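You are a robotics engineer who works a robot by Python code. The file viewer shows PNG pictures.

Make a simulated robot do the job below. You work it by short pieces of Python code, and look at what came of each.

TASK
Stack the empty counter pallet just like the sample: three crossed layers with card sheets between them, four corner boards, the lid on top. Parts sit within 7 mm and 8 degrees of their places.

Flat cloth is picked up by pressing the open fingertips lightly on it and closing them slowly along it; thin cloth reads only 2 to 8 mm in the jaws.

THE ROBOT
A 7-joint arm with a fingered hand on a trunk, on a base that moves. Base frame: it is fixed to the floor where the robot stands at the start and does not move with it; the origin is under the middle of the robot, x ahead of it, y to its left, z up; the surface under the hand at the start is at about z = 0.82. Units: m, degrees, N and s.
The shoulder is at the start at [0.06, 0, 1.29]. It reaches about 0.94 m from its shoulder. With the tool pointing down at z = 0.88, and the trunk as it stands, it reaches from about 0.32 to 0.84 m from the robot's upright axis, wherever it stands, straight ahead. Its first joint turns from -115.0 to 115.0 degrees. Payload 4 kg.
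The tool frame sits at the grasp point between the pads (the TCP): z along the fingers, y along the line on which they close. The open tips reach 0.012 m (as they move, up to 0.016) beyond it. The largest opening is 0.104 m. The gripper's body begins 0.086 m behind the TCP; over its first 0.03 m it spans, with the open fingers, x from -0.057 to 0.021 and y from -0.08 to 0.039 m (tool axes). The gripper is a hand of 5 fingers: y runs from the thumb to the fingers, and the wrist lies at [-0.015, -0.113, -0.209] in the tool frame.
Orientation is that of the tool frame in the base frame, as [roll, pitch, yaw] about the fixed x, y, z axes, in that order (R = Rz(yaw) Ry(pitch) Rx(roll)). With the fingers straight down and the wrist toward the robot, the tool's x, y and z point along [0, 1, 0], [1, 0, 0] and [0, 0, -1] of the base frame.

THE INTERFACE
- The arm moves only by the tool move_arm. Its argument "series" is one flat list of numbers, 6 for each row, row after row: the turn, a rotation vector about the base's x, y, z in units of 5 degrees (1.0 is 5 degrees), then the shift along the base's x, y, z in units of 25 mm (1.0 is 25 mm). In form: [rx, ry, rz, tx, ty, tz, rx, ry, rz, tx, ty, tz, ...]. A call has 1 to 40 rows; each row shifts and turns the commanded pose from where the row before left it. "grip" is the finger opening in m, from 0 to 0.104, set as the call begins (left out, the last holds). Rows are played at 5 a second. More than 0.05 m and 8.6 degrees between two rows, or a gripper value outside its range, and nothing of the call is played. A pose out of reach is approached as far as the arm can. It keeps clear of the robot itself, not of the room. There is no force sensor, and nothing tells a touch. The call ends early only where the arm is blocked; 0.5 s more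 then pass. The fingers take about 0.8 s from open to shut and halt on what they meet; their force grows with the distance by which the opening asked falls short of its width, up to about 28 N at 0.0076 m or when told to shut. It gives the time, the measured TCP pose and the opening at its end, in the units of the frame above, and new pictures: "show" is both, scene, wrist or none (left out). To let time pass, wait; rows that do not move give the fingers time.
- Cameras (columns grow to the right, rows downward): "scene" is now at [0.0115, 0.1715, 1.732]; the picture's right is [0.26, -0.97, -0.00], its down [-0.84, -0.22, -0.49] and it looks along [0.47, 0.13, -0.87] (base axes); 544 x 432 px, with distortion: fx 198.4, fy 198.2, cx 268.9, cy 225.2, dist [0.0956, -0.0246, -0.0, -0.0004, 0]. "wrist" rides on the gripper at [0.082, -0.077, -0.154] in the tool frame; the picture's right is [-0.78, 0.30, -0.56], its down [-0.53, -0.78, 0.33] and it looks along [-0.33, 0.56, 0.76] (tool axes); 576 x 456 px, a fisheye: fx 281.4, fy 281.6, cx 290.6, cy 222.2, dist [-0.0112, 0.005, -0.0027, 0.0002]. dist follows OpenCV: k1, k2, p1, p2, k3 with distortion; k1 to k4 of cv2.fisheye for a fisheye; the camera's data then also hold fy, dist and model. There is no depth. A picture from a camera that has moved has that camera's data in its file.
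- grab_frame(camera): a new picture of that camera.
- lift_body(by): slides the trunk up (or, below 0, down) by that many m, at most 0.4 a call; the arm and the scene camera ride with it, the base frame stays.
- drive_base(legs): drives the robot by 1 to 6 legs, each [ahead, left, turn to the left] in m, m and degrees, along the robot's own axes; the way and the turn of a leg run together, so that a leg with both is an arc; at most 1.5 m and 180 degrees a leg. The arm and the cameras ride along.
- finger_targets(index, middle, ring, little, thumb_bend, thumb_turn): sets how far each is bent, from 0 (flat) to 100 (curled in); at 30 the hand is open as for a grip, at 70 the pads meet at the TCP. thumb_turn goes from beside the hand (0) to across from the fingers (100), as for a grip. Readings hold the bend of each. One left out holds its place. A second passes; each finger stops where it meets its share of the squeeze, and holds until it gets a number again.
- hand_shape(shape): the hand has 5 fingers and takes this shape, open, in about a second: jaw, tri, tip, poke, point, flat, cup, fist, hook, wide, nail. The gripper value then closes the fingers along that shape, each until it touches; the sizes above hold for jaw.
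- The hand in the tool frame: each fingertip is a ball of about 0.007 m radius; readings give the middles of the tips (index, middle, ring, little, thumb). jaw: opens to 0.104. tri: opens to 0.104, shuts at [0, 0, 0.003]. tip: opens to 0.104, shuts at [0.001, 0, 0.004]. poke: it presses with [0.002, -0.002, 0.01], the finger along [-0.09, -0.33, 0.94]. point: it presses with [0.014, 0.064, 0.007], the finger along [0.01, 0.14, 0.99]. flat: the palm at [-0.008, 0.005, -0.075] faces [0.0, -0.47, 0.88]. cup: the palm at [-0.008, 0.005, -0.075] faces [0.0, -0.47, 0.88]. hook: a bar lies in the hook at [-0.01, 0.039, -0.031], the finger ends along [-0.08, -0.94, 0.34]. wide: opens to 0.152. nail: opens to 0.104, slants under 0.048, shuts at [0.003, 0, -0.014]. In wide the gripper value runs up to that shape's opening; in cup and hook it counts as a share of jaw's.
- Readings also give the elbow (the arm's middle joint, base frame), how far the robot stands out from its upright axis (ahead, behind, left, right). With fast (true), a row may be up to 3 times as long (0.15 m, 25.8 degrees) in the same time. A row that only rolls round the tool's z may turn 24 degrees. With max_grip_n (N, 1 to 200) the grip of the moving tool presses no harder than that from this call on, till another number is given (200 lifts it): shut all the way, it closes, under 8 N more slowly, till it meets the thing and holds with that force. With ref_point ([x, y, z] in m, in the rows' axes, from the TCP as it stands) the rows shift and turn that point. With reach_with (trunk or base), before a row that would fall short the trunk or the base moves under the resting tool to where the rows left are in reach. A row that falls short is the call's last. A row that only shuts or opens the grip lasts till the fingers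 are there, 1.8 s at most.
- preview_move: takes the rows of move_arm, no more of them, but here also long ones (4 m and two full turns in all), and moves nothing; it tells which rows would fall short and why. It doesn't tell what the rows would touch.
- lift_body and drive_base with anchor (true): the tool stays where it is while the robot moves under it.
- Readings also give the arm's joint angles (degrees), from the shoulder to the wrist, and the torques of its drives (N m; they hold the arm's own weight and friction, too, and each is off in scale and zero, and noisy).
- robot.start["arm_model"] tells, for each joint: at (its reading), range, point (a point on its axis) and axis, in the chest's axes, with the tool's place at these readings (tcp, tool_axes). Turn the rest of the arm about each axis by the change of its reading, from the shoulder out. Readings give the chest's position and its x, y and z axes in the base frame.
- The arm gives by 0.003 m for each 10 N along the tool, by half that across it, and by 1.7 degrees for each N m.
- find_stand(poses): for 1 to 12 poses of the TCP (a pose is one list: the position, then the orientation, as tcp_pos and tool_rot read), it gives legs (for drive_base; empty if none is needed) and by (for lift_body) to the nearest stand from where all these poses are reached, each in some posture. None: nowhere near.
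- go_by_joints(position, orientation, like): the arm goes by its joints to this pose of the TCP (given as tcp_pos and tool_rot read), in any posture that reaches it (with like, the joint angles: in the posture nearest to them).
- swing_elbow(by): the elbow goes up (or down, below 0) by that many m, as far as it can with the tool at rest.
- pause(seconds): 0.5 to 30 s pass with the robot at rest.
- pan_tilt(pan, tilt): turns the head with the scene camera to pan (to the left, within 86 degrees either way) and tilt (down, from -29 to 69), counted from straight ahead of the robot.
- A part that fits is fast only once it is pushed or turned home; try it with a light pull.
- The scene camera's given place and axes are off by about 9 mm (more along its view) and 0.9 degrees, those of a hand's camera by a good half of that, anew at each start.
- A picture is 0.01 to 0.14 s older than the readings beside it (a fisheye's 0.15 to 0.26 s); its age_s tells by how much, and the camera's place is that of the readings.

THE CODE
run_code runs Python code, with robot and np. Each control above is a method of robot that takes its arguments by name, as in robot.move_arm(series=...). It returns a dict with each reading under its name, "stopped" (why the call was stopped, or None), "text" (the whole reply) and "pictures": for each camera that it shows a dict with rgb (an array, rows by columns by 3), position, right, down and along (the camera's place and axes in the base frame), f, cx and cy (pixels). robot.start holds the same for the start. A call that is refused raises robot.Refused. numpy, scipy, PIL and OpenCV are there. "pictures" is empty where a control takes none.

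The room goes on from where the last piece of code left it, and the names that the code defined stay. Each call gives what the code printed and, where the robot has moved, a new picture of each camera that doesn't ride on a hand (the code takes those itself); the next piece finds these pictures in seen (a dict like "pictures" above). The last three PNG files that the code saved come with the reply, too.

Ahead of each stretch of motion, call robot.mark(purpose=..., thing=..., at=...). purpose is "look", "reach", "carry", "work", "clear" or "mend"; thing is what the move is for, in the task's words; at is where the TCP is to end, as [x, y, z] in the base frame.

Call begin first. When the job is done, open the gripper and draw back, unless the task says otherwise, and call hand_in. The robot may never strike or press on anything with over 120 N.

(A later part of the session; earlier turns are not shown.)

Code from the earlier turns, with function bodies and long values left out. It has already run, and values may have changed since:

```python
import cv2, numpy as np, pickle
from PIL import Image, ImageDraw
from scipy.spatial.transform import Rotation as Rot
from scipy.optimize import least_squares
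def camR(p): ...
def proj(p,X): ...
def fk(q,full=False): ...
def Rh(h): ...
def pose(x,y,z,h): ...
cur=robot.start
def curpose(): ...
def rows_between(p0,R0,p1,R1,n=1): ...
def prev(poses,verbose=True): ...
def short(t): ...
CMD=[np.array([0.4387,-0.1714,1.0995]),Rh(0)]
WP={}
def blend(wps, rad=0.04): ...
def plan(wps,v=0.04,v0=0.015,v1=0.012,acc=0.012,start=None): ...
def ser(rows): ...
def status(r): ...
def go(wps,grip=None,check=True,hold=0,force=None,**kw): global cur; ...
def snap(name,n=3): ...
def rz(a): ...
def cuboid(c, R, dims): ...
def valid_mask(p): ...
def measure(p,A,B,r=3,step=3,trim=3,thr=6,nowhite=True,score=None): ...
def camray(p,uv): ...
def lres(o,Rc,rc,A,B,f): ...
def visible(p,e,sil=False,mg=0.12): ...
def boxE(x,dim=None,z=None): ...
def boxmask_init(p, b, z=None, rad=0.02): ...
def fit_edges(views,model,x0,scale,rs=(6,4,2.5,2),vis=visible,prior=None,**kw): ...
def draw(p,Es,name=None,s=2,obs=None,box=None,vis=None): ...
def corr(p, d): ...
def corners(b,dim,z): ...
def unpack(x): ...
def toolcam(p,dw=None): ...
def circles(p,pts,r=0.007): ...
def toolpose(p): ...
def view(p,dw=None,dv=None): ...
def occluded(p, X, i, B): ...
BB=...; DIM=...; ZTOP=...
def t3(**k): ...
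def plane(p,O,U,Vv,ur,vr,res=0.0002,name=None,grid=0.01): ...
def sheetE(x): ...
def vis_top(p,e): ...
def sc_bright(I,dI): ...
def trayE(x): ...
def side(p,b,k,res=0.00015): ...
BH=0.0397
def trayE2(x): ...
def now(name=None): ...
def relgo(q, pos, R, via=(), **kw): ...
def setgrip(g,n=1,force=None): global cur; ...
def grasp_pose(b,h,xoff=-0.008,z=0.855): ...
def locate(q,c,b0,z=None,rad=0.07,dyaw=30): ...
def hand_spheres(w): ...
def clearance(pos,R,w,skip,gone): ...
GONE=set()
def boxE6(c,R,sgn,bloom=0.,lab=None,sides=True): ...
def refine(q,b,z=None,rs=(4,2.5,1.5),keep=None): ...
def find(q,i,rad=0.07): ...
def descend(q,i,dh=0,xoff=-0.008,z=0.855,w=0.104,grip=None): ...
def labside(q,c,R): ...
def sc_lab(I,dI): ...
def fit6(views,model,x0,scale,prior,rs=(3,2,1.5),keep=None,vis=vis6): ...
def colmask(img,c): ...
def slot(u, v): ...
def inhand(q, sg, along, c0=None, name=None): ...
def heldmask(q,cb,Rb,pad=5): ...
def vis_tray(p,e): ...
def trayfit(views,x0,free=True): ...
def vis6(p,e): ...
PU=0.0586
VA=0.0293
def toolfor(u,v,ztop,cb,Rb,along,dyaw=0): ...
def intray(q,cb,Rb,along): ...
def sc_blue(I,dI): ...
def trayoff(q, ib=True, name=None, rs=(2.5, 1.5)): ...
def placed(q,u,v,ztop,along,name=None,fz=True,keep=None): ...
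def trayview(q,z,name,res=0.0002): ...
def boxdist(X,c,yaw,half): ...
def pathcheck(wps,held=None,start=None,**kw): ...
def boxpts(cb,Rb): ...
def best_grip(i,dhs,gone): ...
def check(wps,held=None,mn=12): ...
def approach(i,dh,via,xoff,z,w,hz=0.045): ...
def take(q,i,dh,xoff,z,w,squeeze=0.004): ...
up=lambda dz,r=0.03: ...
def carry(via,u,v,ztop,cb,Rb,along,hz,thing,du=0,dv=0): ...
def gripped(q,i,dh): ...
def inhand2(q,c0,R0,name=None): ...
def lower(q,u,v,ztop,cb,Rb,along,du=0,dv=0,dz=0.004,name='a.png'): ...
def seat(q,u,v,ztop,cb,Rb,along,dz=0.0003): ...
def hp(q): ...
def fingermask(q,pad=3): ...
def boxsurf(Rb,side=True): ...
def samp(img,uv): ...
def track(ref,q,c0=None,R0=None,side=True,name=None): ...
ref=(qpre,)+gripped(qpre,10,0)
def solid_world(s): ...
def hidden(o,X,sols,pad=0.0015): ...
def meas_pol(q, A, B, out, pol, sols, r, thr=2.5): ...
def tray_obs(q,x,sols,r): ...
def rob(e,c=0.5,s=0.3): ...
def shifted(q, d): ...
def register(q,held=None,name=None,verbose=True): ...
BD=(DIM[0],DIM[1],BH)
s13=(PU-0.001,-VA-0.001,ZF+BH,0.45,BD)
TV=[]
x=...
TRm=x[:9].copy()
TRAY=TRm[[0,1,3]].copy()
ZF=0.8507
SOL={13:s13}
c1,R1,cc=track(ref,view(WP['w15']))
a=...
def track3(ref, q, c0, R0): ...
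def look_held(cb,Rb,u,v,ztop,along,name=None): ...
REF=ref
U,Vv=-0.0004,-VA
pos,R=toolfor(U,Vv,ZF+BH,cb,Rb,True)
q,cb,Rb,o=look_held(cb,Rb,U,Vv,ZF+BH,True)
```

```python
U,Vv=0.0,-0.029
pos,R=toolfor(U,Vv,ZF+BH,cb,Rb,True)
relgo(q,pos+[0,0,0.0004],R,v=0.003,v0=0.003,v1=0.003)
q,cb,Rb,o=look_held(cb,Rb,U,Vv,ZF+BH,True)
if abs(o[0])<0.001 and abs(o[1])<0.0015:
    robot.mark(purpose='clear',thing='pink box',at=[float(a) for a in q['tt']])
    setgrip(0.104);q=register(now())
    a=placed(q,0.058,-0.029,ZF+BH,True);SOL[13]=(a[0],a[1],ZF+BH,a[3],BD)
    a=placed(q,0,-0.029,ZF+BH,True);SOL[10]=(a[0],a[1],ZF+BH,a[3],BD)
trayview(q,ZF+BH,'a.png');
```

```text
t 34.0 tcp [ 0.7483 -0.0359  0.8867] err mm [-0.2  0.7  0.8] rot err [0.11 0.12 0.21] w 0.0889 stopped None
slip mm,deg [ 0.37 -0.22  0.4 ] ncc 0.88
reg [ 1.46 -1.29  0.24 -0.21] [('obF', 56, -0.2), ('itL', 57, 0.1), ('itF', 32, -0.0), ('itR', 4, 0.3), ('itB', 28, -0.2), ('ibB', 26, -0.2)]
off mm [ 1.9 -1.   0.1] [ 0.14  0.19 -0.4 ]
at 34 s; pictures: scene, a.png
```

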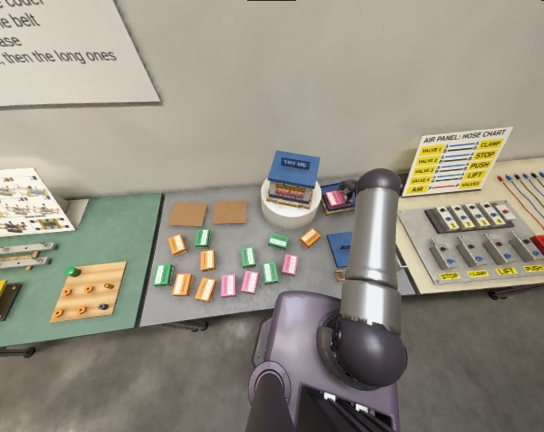

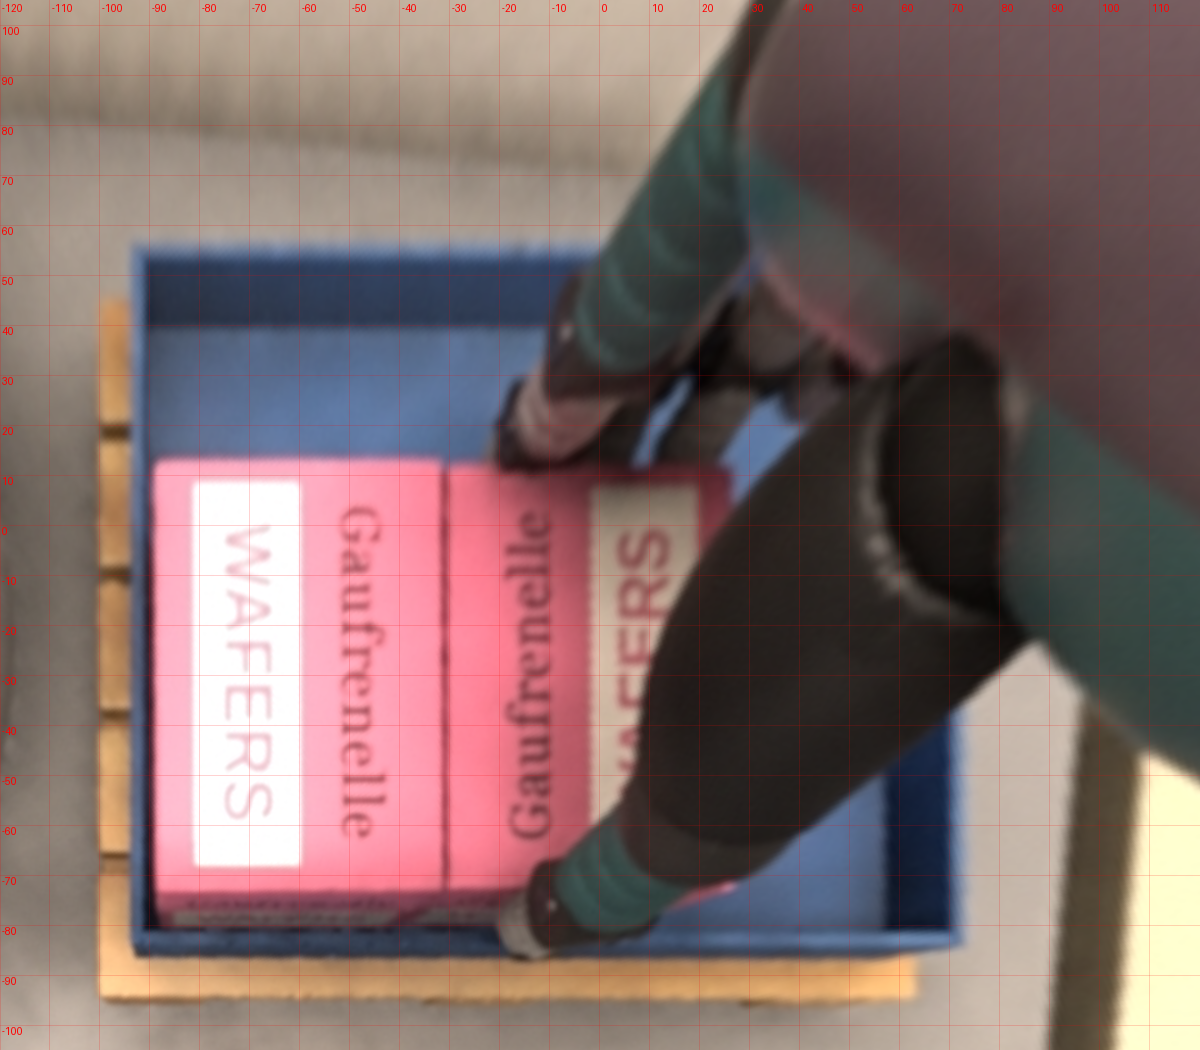

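```python
old=WP[list(WP)[-1]];print(old['position'],old['age_s'],cur['t'])
q,cb,Rb,o=look_held(cb,Rb,U,Vv,ZF+BH,True);print(q['age_s'],WP[list(WP)[-1]]['position'])
placed(heldmask(q,cb,Rb,2),0.058,-0.029,ZF+BH,True)
trayview(q,ZF+BH,'a.png');
```

```text
[ 0.6395 -0.0025  1.0386] 0.18 34.0
slip mm,deg [0.   0.   0.01] ncc 0.88
reg [ 1.46 -1.29  0.24 -0.21] [('obF', 56, -0.2), ('itL', 57, 0.1), ('itF', 32, -0.0), ('itR', 4, 0.3), ('itB', 28, -0.2), ('ibB', 26, -0.2)]
off mm [ 1.9 -1.   0.1] [ 0.14  0.19 -0.42]
0.18 [ 0.6395 -0.0025  1.0386]
placed: du 2.2 dv -0.8 dz -0.0 dyaw 0.08 (0.14, 172)
at 34 s; pictures: a.png
```

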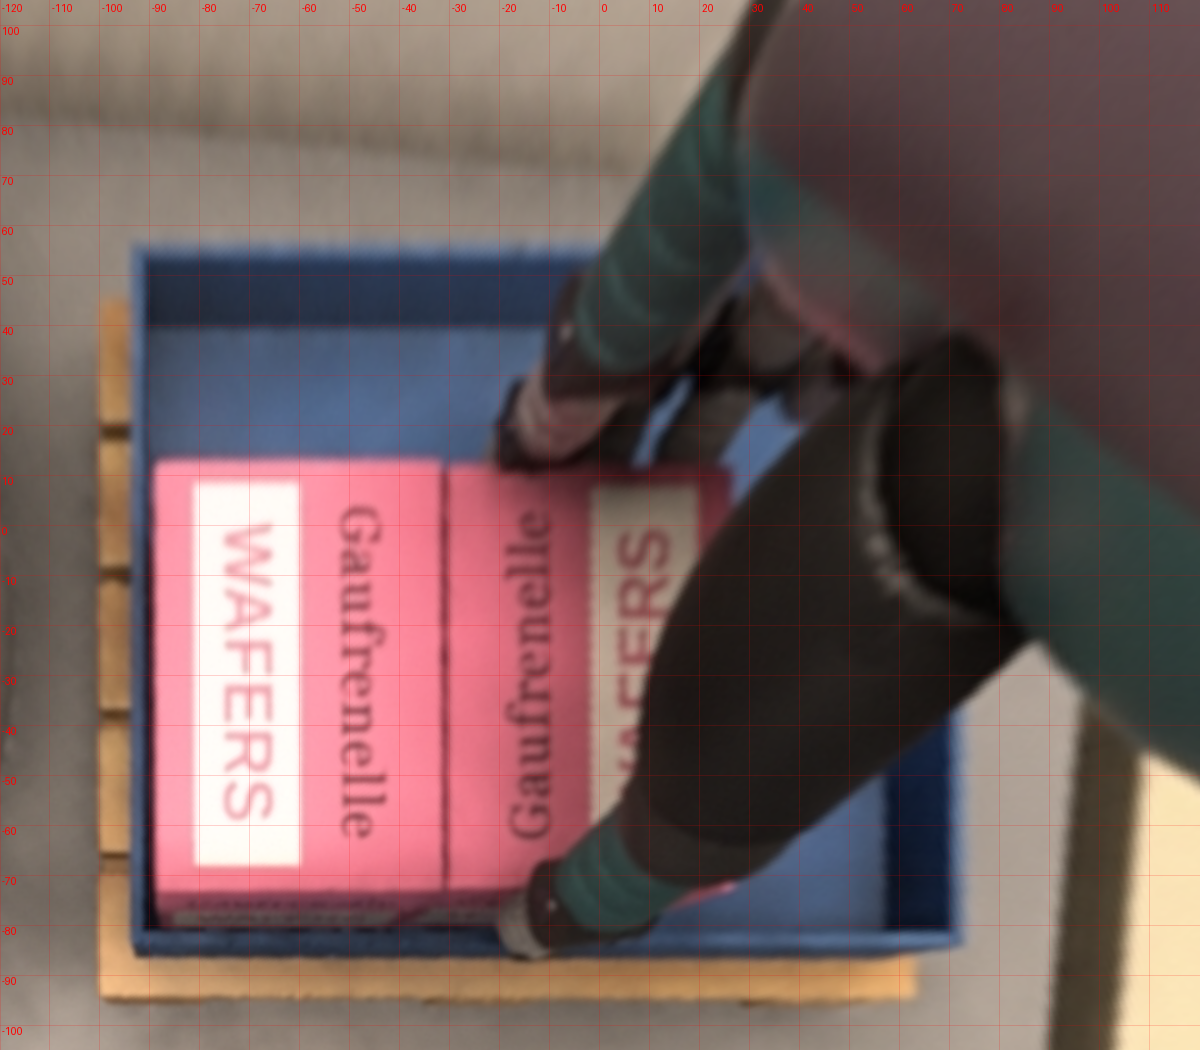

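```python
cur=robot.move_arm(series=[0.]*6);status(cur)
q,cb,Rb,o=look_held(cb,Rb,U,Vv,ZF+BH,True);print(q['age_s'],WP[list(WP)[-1]]['position'],cur['joint torques'])
```

```text
t 34.3 tcp [ 0.7487 -0.0359  0.8867] err mm [0.2 0.7 0.8] rot err [0.02 0.07 0.11] w 0.0889 stopped None
slip mm,deg [ 0.21 -0.07  0.27] ncc 0.87
reg [ 0.97 -0.98  0.17 -0.06] [('obF', 56, -0.1), ('itL', 58, -0.0), ('itF', 32, 0.1), ('itR', 4, 0.0), ('itB', 28, -0.0), ('ibB', 26, -0.0)]
off mm [ 1.4 -0.5  0. ] [ 0.07  0.18 -0.59]
0.18 [ 0.6398 -0.0023  1.0385] [-0.26, -29.01, -1.29, -3.8, 0.63, 0.25, -0.04]
at 34 s; pictures: scene
```

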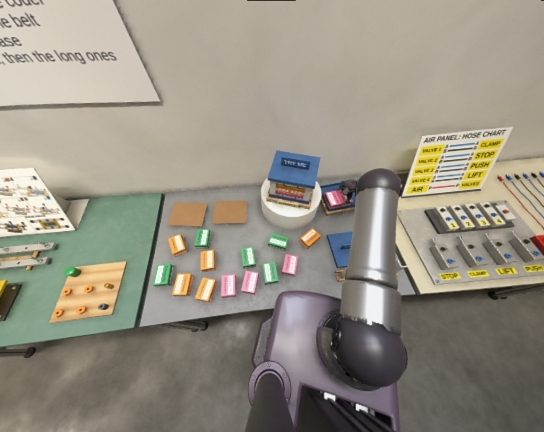

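```python
robot.mark(purpose='clear',thing='pink box',at=[float(a) for a in q['tt']])
setgrip(0.104)
cb0=np.array([-0.005,0,-0.004]);pos,R=toolfor(0.060,-0.0292,ZF+BH,cb0,Rh(0).T,True)
robot.mark(purpose='mend',thing='pink box',at=[float(a) for a in pos])
EF=np.array([-0.0007,0.0003,0.0007])
go([(pos-EF,R)],v=0.025,hold=1)
q=register(now())
a=placed(q,0.058,-0.029,ZF+BH,True);SOL[13]=(a[0],a[1],ZF+BH,a[3],BD)
c=np.r_[slot(a[0],a[1]),ZF+BH];cb=q['tR'].T@(c-q['tt']);Rb=q['tR'].T@rz(TRAY[2]+a[3]);print(cb);REF=(q,cb,Rb)
if abs(cb[1])<0.002:
    setgrip(0.083)
    q=now();cb,Rb,cc=track(REF,q);q=register(q,(cb,Rb));print(intray(q,cb,Rb,True))
trayview(q,ZF+BH,'a.png');
```

```text
t 35.8 tcp [ 0.7473 -0.0361  0.885 ] err mm [-1.2  0.5 -0.9] rot err [-0.07  0.03  0.11] w 0.0956 stopped None
[31.0, 30.0, 30.0, 30.0, 35.0, 98.0] [[0.0063, 0.0577, 0.0036], [-0.0117, 0.0592, 0.0043], [-0.0279, 0.0588, -0.0001], [-0.0432, 0.0575, -0.0188], [-0.0006, -0.0585, 0.002]]
t 37.1 tcp [0.7205 0.0136 0.885 ] err mm [-1.3 -1.1 -0.7] rot err [ 0.05  0.13 -0.03] w 0.0954 stopped None
reg [-0.34  0.69 -0.07 -0.06] [('otL', 58, 0.0), ('obL', 55, 0.1), ('obF', 29, 0.0), ('itL', 56, -0.1), ('itF', 30, 0.0), ('itR', 9, 0.0), ('itB', 7, 0.0), ('ibR', 9, 0.0), ('ibB', 7, -0.1)]
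placed: du 2.1 dv -0.8 dz -0.0 dyaw 0.44 (0.16, 133)
[-0.004  -0.0002 -0.0054]
t 39.4 tcp [0.7206 0.0139 0.8849] err mm [-1.2 -0.8 -0.8] rot err [0.   0.22 0.07] w 0.085 stopped None
[38.0, 38.0, 38.0, 42.0, 37.0, 98.0] [[0.0054, 0.0496, 0.0036], [-0.0109, 0.0494, 0.0039], [-0.0277, 0.0488, 0.0], [-0.0421, 0.0462, -0.0144], [0.0001, -0.0488, 0.0032]]
track mm [-4.1  0.8 -5.1] deg [ 0.08 -0.28  0.3 ] ncc 0.96 7035
reg [-0.35  0.8  -0.12 -0.02] [('otL', 25, 0.1), ('obL', 55, 0.1), ('obF', 39, -0.1), ('itL', 21, -0.0), ('itF', 27, 0.0), ('itR', 9, 0.2), ('itB', 9, -0.1), ('ibR', 10, 0.1), ('ibB', 8, -0.1)]
(array([ 0.0601, -0.0286,  0.89  ]), array([-0.1911,  0.2852, -0.2411]))
at 39 s; pictures: scene, a.png
```

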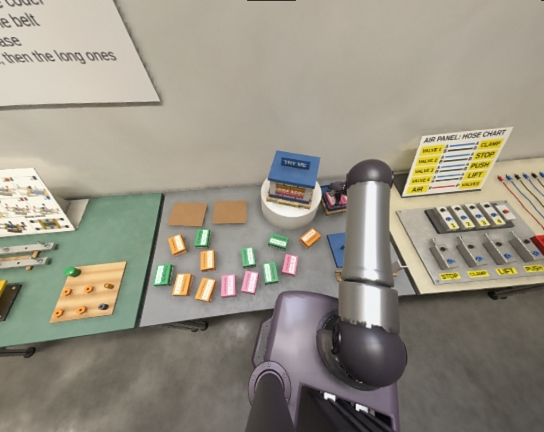

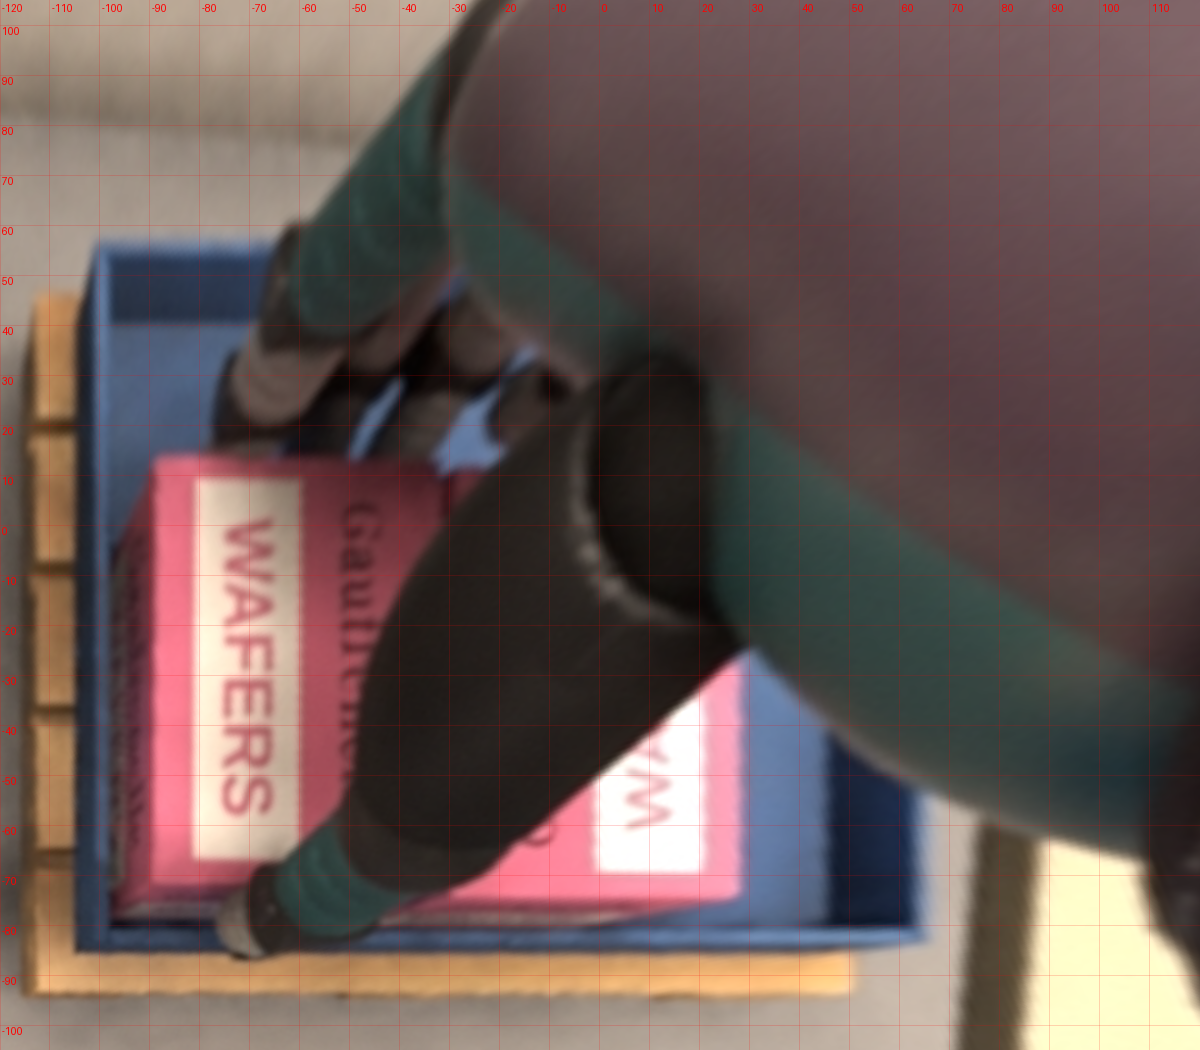

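```python
U,Vv=0.0578,-0.0287
pos,R=toolfor(U,Vv,ZF+BH,cb,Rb,True);e_=q['tt']-CMD[0]
p0=q['tt']
relgo(q,pos+[0,0,0.0008],R,via=[((p0+pos)/2+[0,0,0.0018],R,0.0005)],v=0.003,v0=0.003,v1=0.003,hold=1)
q,cb,Rb,o=look_held(cb,Rb,U,Vv,ZF+BH,True)
if abs(o[0])<0.001 and abs(o[1])<0.001:
    robot.mark(purpose='clear',thing='pink box',at=[float(a) for a in q['tt']])
    setgrip(0.100);q=register(now())
    a=placed(q,0.058,-0.029,ZF+BH,True);SOL[13]=(a[0],a[1],ZF+BH,a[3],BD)
trayview(q,ZF+BH,'a.png');
```

```text
t 40.5 tcp [0.7223 0.0122 0.8863] err mm [-0.4 -0.4 -0.6] rot err [-0.16 -0.1  -0.27] w 0.0812 stopped None
slip mm,deg [-0.68 -0.03 -0.51] ncc 0.98
reg [ 0.2   0.01 -0.32  0.06] [('otL', 58, -0.1), ('obL', 55, 0.2), ('obF', 35, -0.0), ('itL', 25, -0.0), ('itF', 24, 0.1), ('itR', 9, 0.1), ('itB', 9, -0.0), ('ibR', 10, 0.1), ('ibB', 9, -0.0)]
off mm [-0.5 -0.1 -0.2] [-0.29 -0.18  0.27]
t 42.0 tcp [0.7224 0.0121 0.8866] err mm [-0.3 -0.5 -0.3] rot err [-0.12 -0.19 -0.27] w 0.0978 stopped None
[32.0, 31.0, 31.0, 32.0, 33.0, 97.0] [[0.0065, 0.0564, 0.0045], [-0.01, 0.0578, 0.0032], [-0.0281, 0.0582, 0.0003], [-0.0432, 0.0565, -0.0179], [-0.0002, -0.0571, 0.0021]]
reg [ 0.21 -0.11 -0.43  0.04] [('otL', 57, -0.1), ('obL', 55, 0.2), ('obF', 31, -0.0), ('itL', 54, -0.1), ('itF', 31, 0.1), ('itR', 10, -0.0), ('itB', 8, 0.1), ('ibR', 9, 0.0), ('ibB', 8, -0.0)]
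placed: du -0.1 dv -0.5 dz -0.0 dyaw 0.04 (0.14, 133)
at 42 s; pictures: scene, a.png
```

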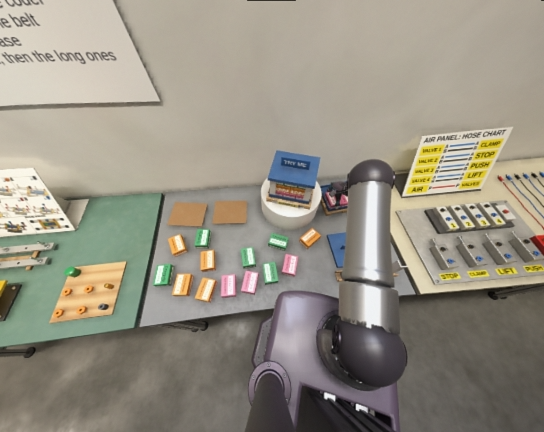

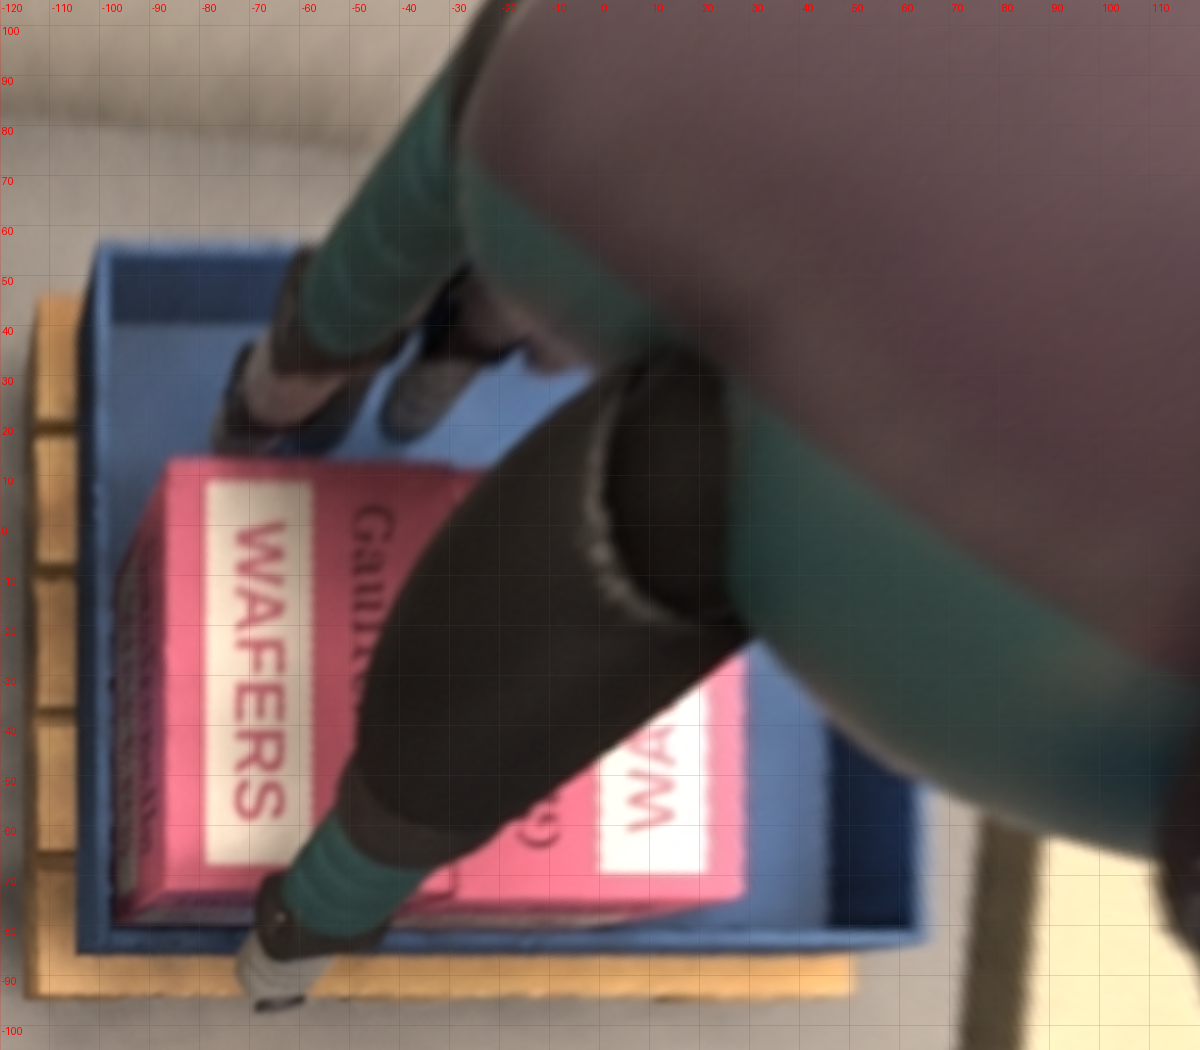

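```python
PU=0.058;PU2=0.0435;VA=0.0288;VB=0.0433
SOL[10]=(-0.0002,-0.0313,ZF+BH,0,BD)
def take(q,i,dh,xoff,z,w,squeeze=0.004):
    global REF
    b=BB[i];pos,R=grasp_pose(b,b[2]+dh,xoff,z);print('clear',clearance(pos,R,w,i,GONE))
    hz=min(q['tt'][2]-pos[2],0.035)
    via=[(pos+[0,0,hz-0.006],R,0.01)] if np.linalg.norm(q['tt'][:2]-pos[:2])>0.003 else []
    relgo(q,pos,R,via=via,v=0.02,v1=0.008)
    q=now();x,sg,e,obs=refine(q,b,keep=lambda k,e:e[4] in 'lt')
    loc=q['tR'].T@(np.array([x[0],x[1],ZTOP])-q['tt']);print('box in tool',np.round(loc*1000,1),e,'err',np.round((q['tt']-pos)*1000,1))
    draw(q,boxE6(np.r_[x[:2],ZTOP],rz(x[2]),sg),'b.png',3,obs,(150,150,420,420),vis6)
    if e[1]<60 or e[0]>0.45 or abs(loc[1])>0.004 or abs(loc[0]-xoff)>0.005 or abs(q['tt'][2]-pos[2])>0.003: raise RuntimeError('check the grasp')
    BB[i]=x;REF=(q,)+gripped(q,i,dh)
    setgrip(round(DIM[0 if dh%180==0 else 1]-squeeze,4));GONE.add(i)
    return REF[1:]
def carry(via,u,v,ztop,cb,Rb,along,hz,thing,du=0,dv=0):
    pos,R=toolfor(u+du,v+dv,ztop,cb,Rb,along);pos=pos-EF
    wps=via+[(pos+[0,0,hz+0.025],R,0.025),(pos+[0,0,hz],R)]
    check(wps,boxpts(cb,Rb));robot.mark(purpose='carry',thing=thing,at=[float(a) for a in toolfor(u,v,ztop,cb,Rb,along)[0]])
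    go(wps,v=0.045,hold=1);q=now()
    cb,Rb,cc=track(REF,q,name='a.png')
    if cc<0.6: raise RuntimeError('lost track')
    q=register(q,(cb,Rb));a,r=intray(q,cb,Rb,along);print('off mm',np.round((a-[u,v,ztop])*1000,1),np.round(r,2),cur['fingertips'])
    return q,cb,Rb
MID1=lambda z=0.97,h=22:([0.53,-0.04,z],Rh(h),0.08)
MID2=lambda z=0.96,h=20:([0.39,0.15,z],Rh(h),0.1)
q=approach(3,0,[up(0.08,0.04),MID1(),MID2()],-0.006,0.855,0.104)
cb,Rb=take(q,3,0,-0.006,0.855,0.104)
q,cb,Rb=carry([up(0.09,0.04),MID2(),MID1()],-PU,-VA,ZF+BH,cb,Rb,True,0.048,'pink box',du=-0.0015)
```

```text
path {'boards': 61, 'sign': 72, 'sample': 42, 'ssign': 96, 'pedestal': 39, 'wall': 115}
Traceback (most recent call last):
  File "code50", line 28, in <module>
    q=approach(3,0,[up(0.08,0.04),MID1(),MID2()],-0.006,0.855,0.104)
  File "code35", line 9, in approach
    go(wps,v=0.045,grip=w);q=now();b0=BB[i].copy()
    ~~^^^^^^^^^^^^^^^^^^^^
  File "code10", line 42, in go
    if 'every row is in reach' not in t: raise RuntimeError(short(t))
                                         ^^^^^^^^^^^^^^^^^^^^^^^^^^^^
RuntimeError: would fall short: row 15, 16, 17, 18, 19, 20, 21 (row 15: the arm would meet the robot's body; short by 0.015 m and 0.0 degrees; another posture of the arm reaches the last pose; with reach_with the robot looks for a place from which the rows are in reach) |
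at 42 s; pictures: scene
```

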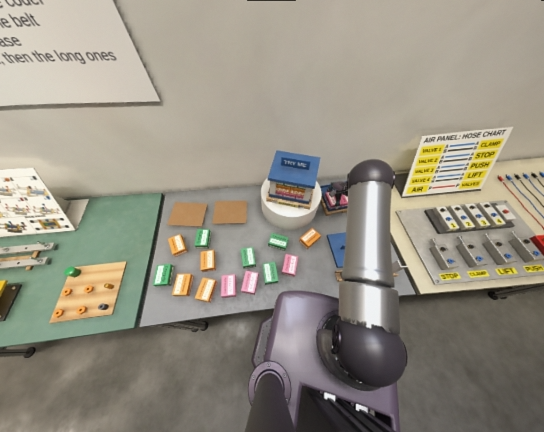

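```python
MID2=lambda z=0.96,h=25:([0.41,0.15,z],Rh(h),0.1)
MID3=lambda z=0.95,h=25:([0.33,0.37,z],Rh(h),0.1)
q=approach(3,0,[up(0.08,0.04),MID1(),MID2(),MID3()],-0.006,0.855,0.104)
cb,Rb=take(q,3,0,-0.006,0.855,0.104)
q,cb,Rb=carry([up(0.08,0.04),MID3(),MID2(),MID1()],-PU,-VA,ZF+BH,cb,Rb,True,0.048,'pink box',du=-0.0015)
```

```text
path {'boards': 72, 'sign': 72, 'sample': 42, 'ssign': 96, 'pedestal': 32, 'wall': 115}
t 48.0 tcp [0.1698 0.3994 0.9002] err mm [ 0.4 -0.8  0.2] rot err [ 0.07 -0.19  0.23] w 0.0962 stopped None
box 3 [ 0.1705  0.393  20.0503] [-0.5 -1.4] (0.1, 131)
clear (np.float64(36.1), 8)
t 49.8 tcp [0.1685 0.4009 0.8558] err mm [-0.3  0.7 -0.4] rot err [ 0.1  -0.34  0.29] w 0.0962 stopped None
box in tool [-6.7 -0.1 -4.2] (0.19, 98) err [-0.4  1.5 -0.3]
gripped [-6.7 -0.1 -4.2] [0.19 0.01 0.2 ] (0.19, 98)
t 52.1 tcp [0.1685 0.401  0.8563] err mm [-0.3  0.8  0.1] rot err [ 0.09 -0.02  0.19] w 0.0887 stopped None
[35.0, 39.0, 38.0, 40.0, 36.0, 99.0] [[0.006, 0.0495, 0.005], [-0.0109, 0.0479, 0.0047], [-0.0285, 0.0491, 0.0001], [-0.0409, 0.0492, -0.0157], [0.0001, -0.0468, 0.0039]]
path {'boards': 72, 'sign': 49, 'sample': 49, 'ssign': 149, 'pedestal': 32, 'wall': 106}
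t 58.6 tcp [ 0.773  -0.0914  0.9349] err mm [-1.5 -0.8  1.4] rot err [-0.12  0.04 -0.23] w 0.0863 stopped None
track mm [-6.8 -0.7 -3.3] deg [ 1.96 -2.04  0.04] ncc 0.82 6719
reg [ 0.52  0.38 -0.06  0.05] [('obF', 63, -0.1), ('itL', 11, -0.2), ('itF', 62, 0.0), ('itB', 45, 0.0), ('ibL', 7, 0.2), ('ibB', 42, -0.0)]
off mm [-1.9 -2.3 46.7] [-2.12  1.81  0.  ] [[0.0057, 0.0488, 0.0061], [-0.0115, 0.0468, 0.0041], [-0.0278, 0.0474, 0.0014], [-0.0422, 0.0467, -0.0148], [-0.0004, -0.0489, 0.0027]]
at 59 s; pictures: scene, b.png, a.png
```

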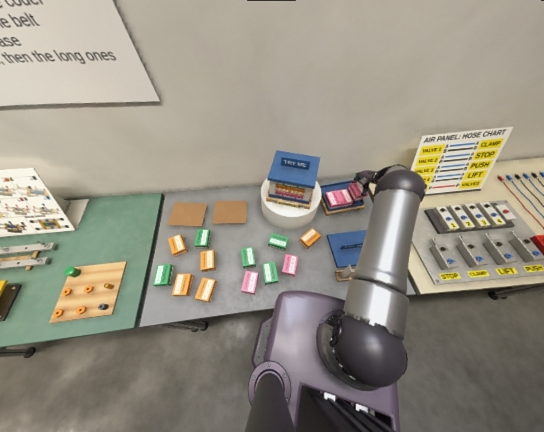

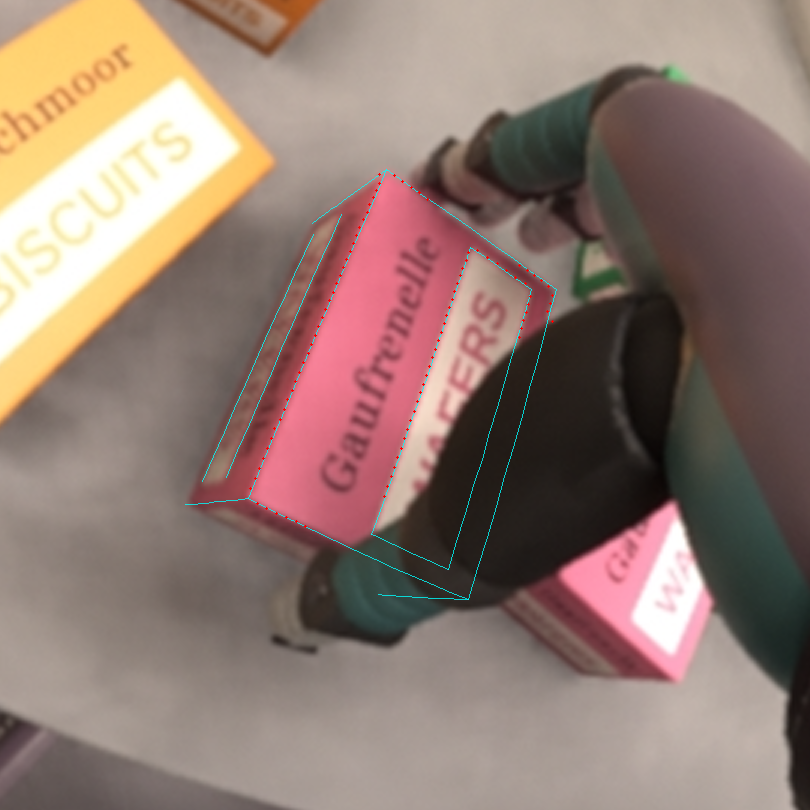

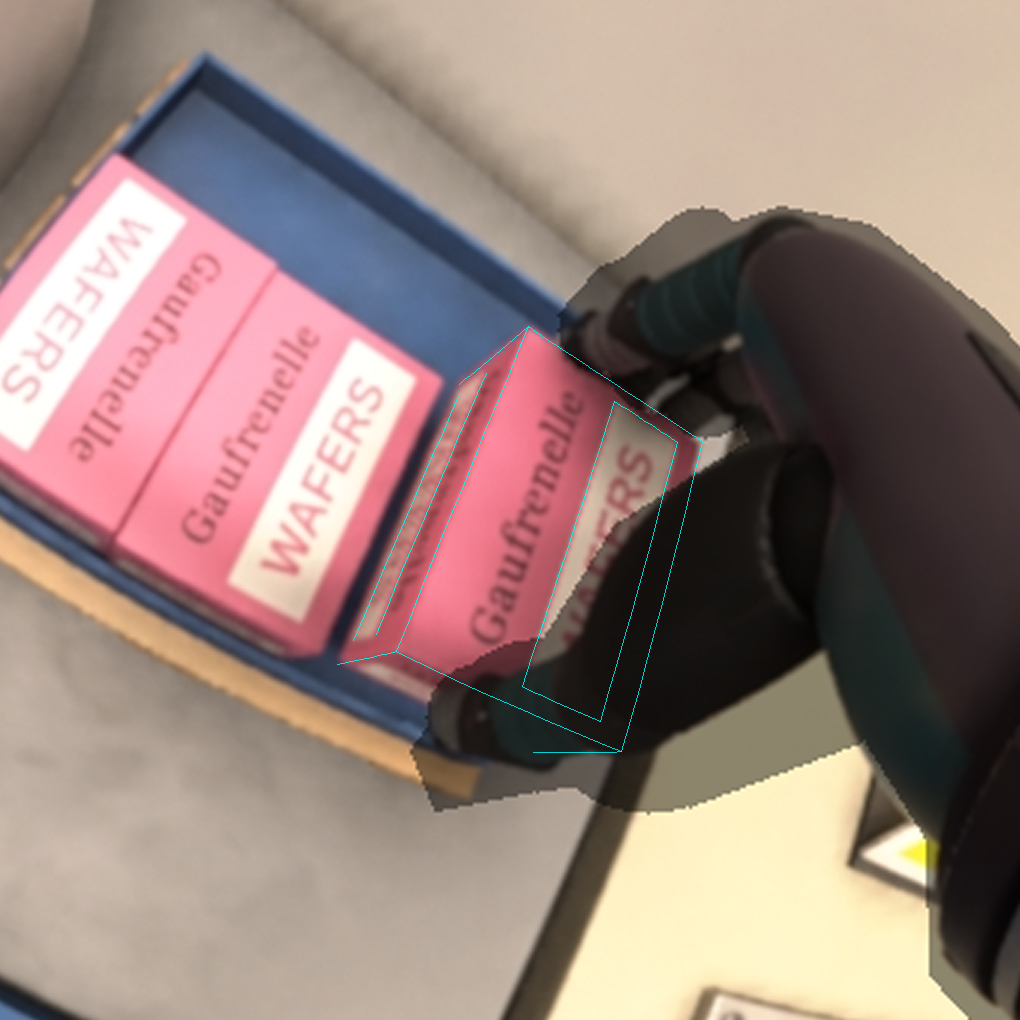

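```python
def faces(q,c,R):
    t=toolcam(q);nx=R.T@[1,0,0];k=np.argmax(abs(nx[:2]));n_=R[:,k]*np.sign(nx[k]);U=np.cross(R[:,2],n_)
    a=plane(t,c+n_*DIM[k]/2,U,R[:,2],(-0.05,0.05),(-0.045,0.005),res=0.00016,grid=0.005)
    b=plane(t,c,U,-n_,(-0.05,0.05),(-DIM[k]/2-0.004,DIM[k]/2+0.004),res=0.00016,grid=0.005)
    return np.vstack([b,a])
Image.fromarray(np.hstack([faces(*REF),faces(q,cb,Rb)])).save('a.png')
```

```text
at 59 s; pictures: a.png
```

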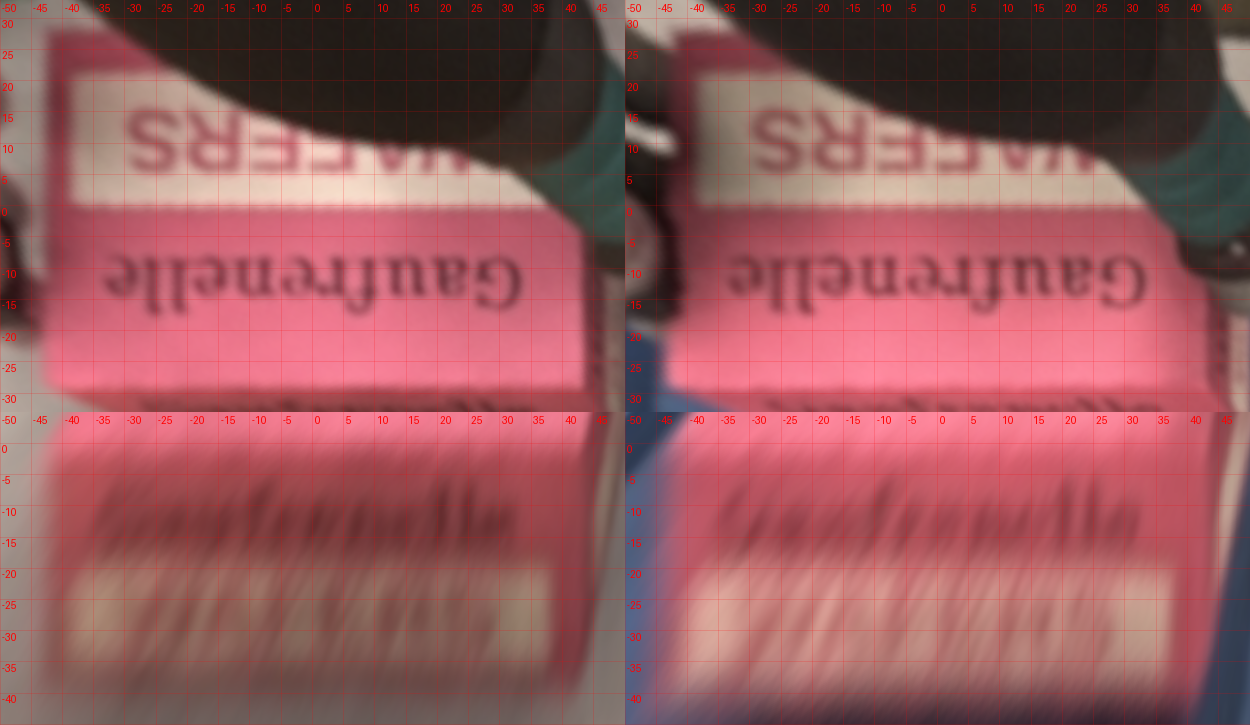

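```python
def shrink(q,cb,Rb,k=0.75):
    rv=Rot.from_matrix(Rb@REF[2].T).as_rotvec();rv[1]*=k
    return track3(REF,q,cb,Rot.from_rotvec(rv).as_matrix()@REF[2])[:2]
def lower(q,u,v,ztop,cb,Rb,along,du=0,dv=0,dz=0.004):
    pos,R=toolfor(u+du,v+dv,ztop,cb,Rb,along);hz=q['tt'][2]-pos[2]
    relgo(q,pos+[0,0,dz],R,via=[(pos+[0,0,hz-0.005],R,0.004)],v=0.018,v0=0.008,v1=0.006,hold=1)
    return look_held(cb,Rb,u,v,ztop,along)
def seat(q,u,v,ztop,cb,Rb,along,dz=0.0003):
    pos,R=toolfor(u,v,ztop,cb,Rb,along);hz=q['tt'][2]-pos[2]
    relgo(q,pos+[0,0,dz],R,via=[(pos+[0,0,max(dz,hz*0.75)],R,0.0005)],v=0.003,v0=0.002,v1=0.003,hold=1)
    return look_held(cb,Rb,u,v,ztop,along)
def release(i,u,v,ztop,along,w,thing):
    robot.mark(purpose='clear',thing=thing,at=[float(a) for a in CMD[0]+[0,0,0.06]])
    setgrip(w);q=register(now());a=placed(q,u,v,ztop,along);SOL[i]=(a[0],a[1],ztop,a[3]+(0 if along else 90),BD)
    trayview(q,ztop,'a.png');return q
cb,Rb=shrink(q,cb,Rb)
U,Vv=-0.0582,-VA+0.0004
q,cb,Rb,o=lower(q,U,Vv,ZF+BH,cb,Rb,True,du=-0.0015)
q,cb,Rb,o=seat(q,U,Vv,ZF+BH,cb,Rb,True)
if abs(o[0])<0.001 and abs(o[1])<0.001 and o[2]<0.002: q=release(3,-PU,-VA,ZF+BH,True,0.100,'pink box')
```

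```text
slip mm,deg [-0.03 -0.04 -0.01] ncc 0.92
t 60.0 tcp [ 0.7743 -0.0877  0.8911] err mm [-2.6  1.3  0.1] rot err [-0.09  0.18  0.16] w 0.086 stopped None
slip mm,deg [-0.12 -0.15 -0.19] ncc 0.92
reg [-0.16  0.17  0.67  0.05] [('otF', 61, 0.0), ('obF', 66, -0.1), ('itL', 10, -0.2), ('itF', 65, 0.0), ('itB', 48, 0.0), ('ibL', 5, 0.2), ('ibB', 47, -0.1)]
off mm [-0.9  0.4  3.9] [0.05 0.17 0.56]
t 61.4 tcp [ 0.7752 -0.0888  0.8868] err mm [-1.  -0.4 -0.7] rot err [0.02 0.08 0.02] w 0.086 stopped None
slip mm,deg [-0.18  0.06  0.03] ncc 0.93
reg [ 0.82 -0.43  0.18  0.14] [('otF', 59, 0.1), ('obF', 65, -0.2), ('itL', 10, -0.2), ('itF', 57, 0.1), ('itB', 49, 0.0), ('ibL', 5, 0.2), ('ibB', 47, -0.0)]
off mm [-0.2  0.2 -1. ] [ 0.1  -0.1  -0.03]
t 62.7 tcp [ 0.7742 -0.0879  0.8865] err mm [-2.   0.5 -1. ] rot err [ 0.06 -0.23  0.11] w 0.0962 stopped None
[31.0, 32.0, 31.0, 33.0, 34.0, 97.0] [[0.0065, 0.0576, 0.004], [-0.0099, 0.057, 0.0046], [-0.0291, 0.0584, 0.0003], [-0.0426, 0.0552, -0.018], [0.0012, -0.0582, 0.0024]]
reg [ 0.12 -0.59 -0.63  0.11] [('otF', 57, 0.0), ('obF', 65, -0.1), ('itL', 10, -0.2), ('itF', 62, 0.3), ('itB', 47, 0.1), ('ibL', 5, 0.1), ('ibR', 5, -0.2), ('ibB', 46, 0.0)]
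placed: du 0.2 dv -1.5 dz 0.0 dyaw -0.15 (0.3, 105)
at 63 s; pictures: scene, a.png
```

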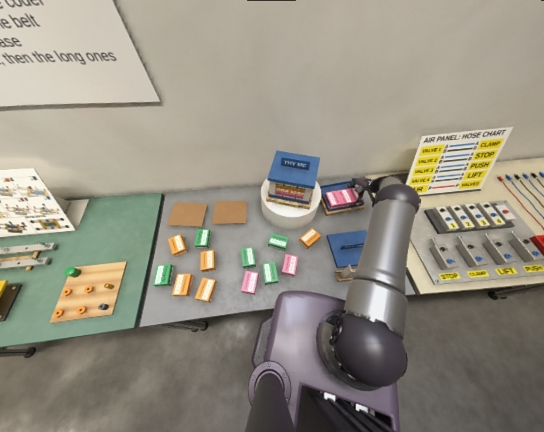

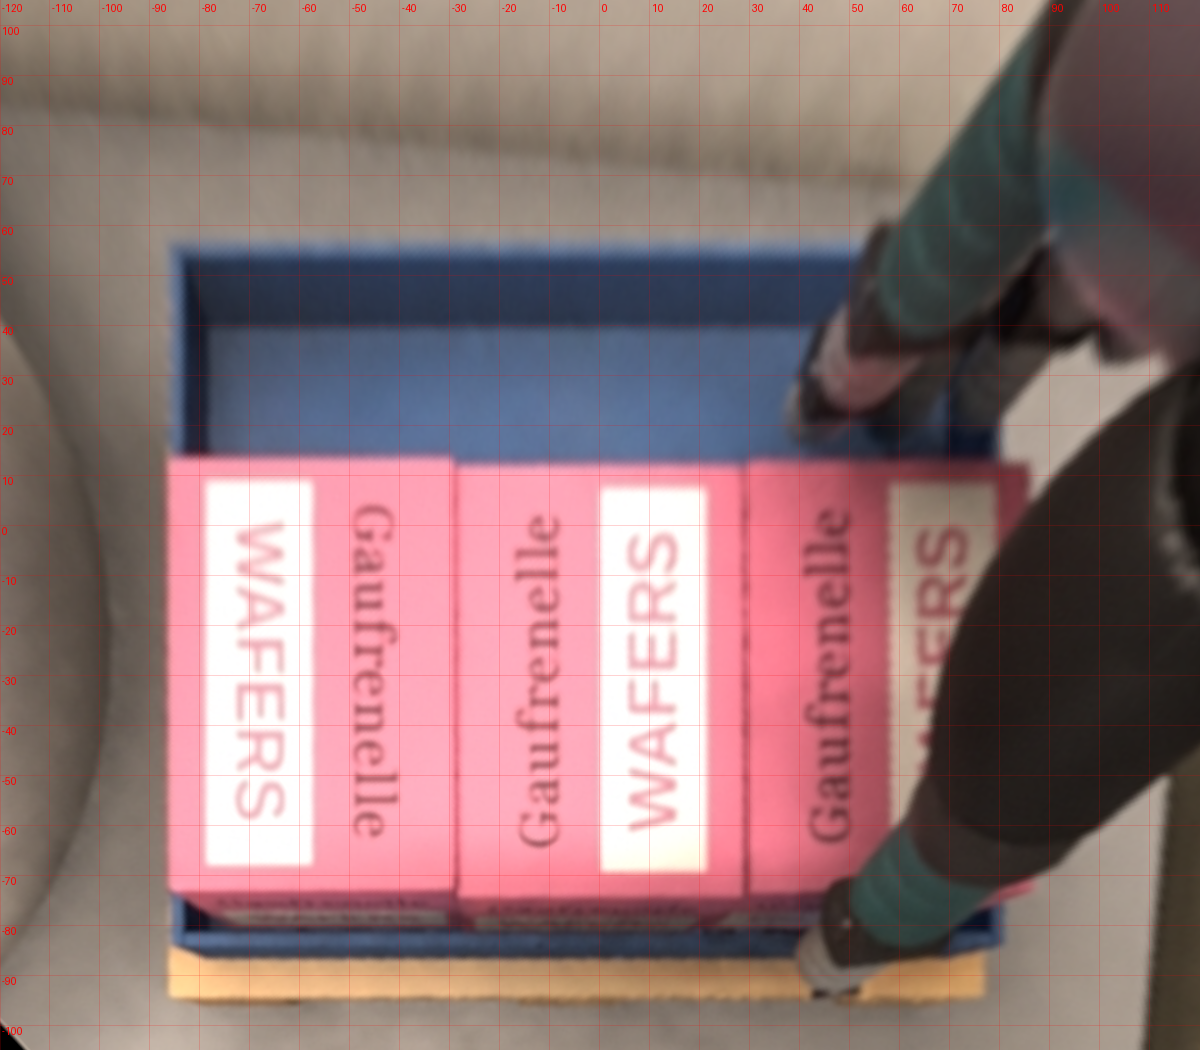

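```python
Rt_=rz(TRAY[2]);eu,ev=Rt_[:,1],Rt_[:,0]
th=q['tt']+q['tR']@np.array([0,-0.0578,0.0024]);thv=(th-np.r_[TRAY[:2],0])@Rt_;print(thv)
gap=(SOL[3][1]-DIM[0]/2)-(thv[0]+0.007);print(gap)
robot.mark(purpose='work',thing='pink box',at=[float(a) for a in CMD[0]+ev*0.007])
d1=eu*(SOL[3][0]-thv[1])
go([(CMD[0]+d1+ev*(gap-0.002),CMD[1],0.001),(CMD[0]+d1+ev*(gap+0.0015),CMD[1])],v=0.005,v0=0.004,v1=0.002,hold=1)
q=register(now());a=placed(q,-PU,-VA,ZF+BH,True);SOL[3]=(a[0],a[1],ZF+BH,a[3],BD);trayview(q,ZF+BH,'a.png');
```

```text
[-0.0849 -0.0512  0.8809]
0.004390080383631062
t 64.0 tcp [ 0.782  -0.0911  0.8864] err mm [-2.4  0.5 -1.1] rot err [ 0.06 -0.23  0.11] w 0.0952 stopped None
reg [-0.03 -0.92 -0.28  0.08] [('obF', 68, -0.1), ('itL', 10, -0.2), ('itF', 69, 0.0), ('itB', 50, 0.1), ('ibL', 5, 0.2), ('ibB', 48, -0.0)]
placed: du -0.8 dv 0.9 dz -0.0 dyaw 0.77 (0.19, 113)
at 64 s; pictures: scene, a.png
```

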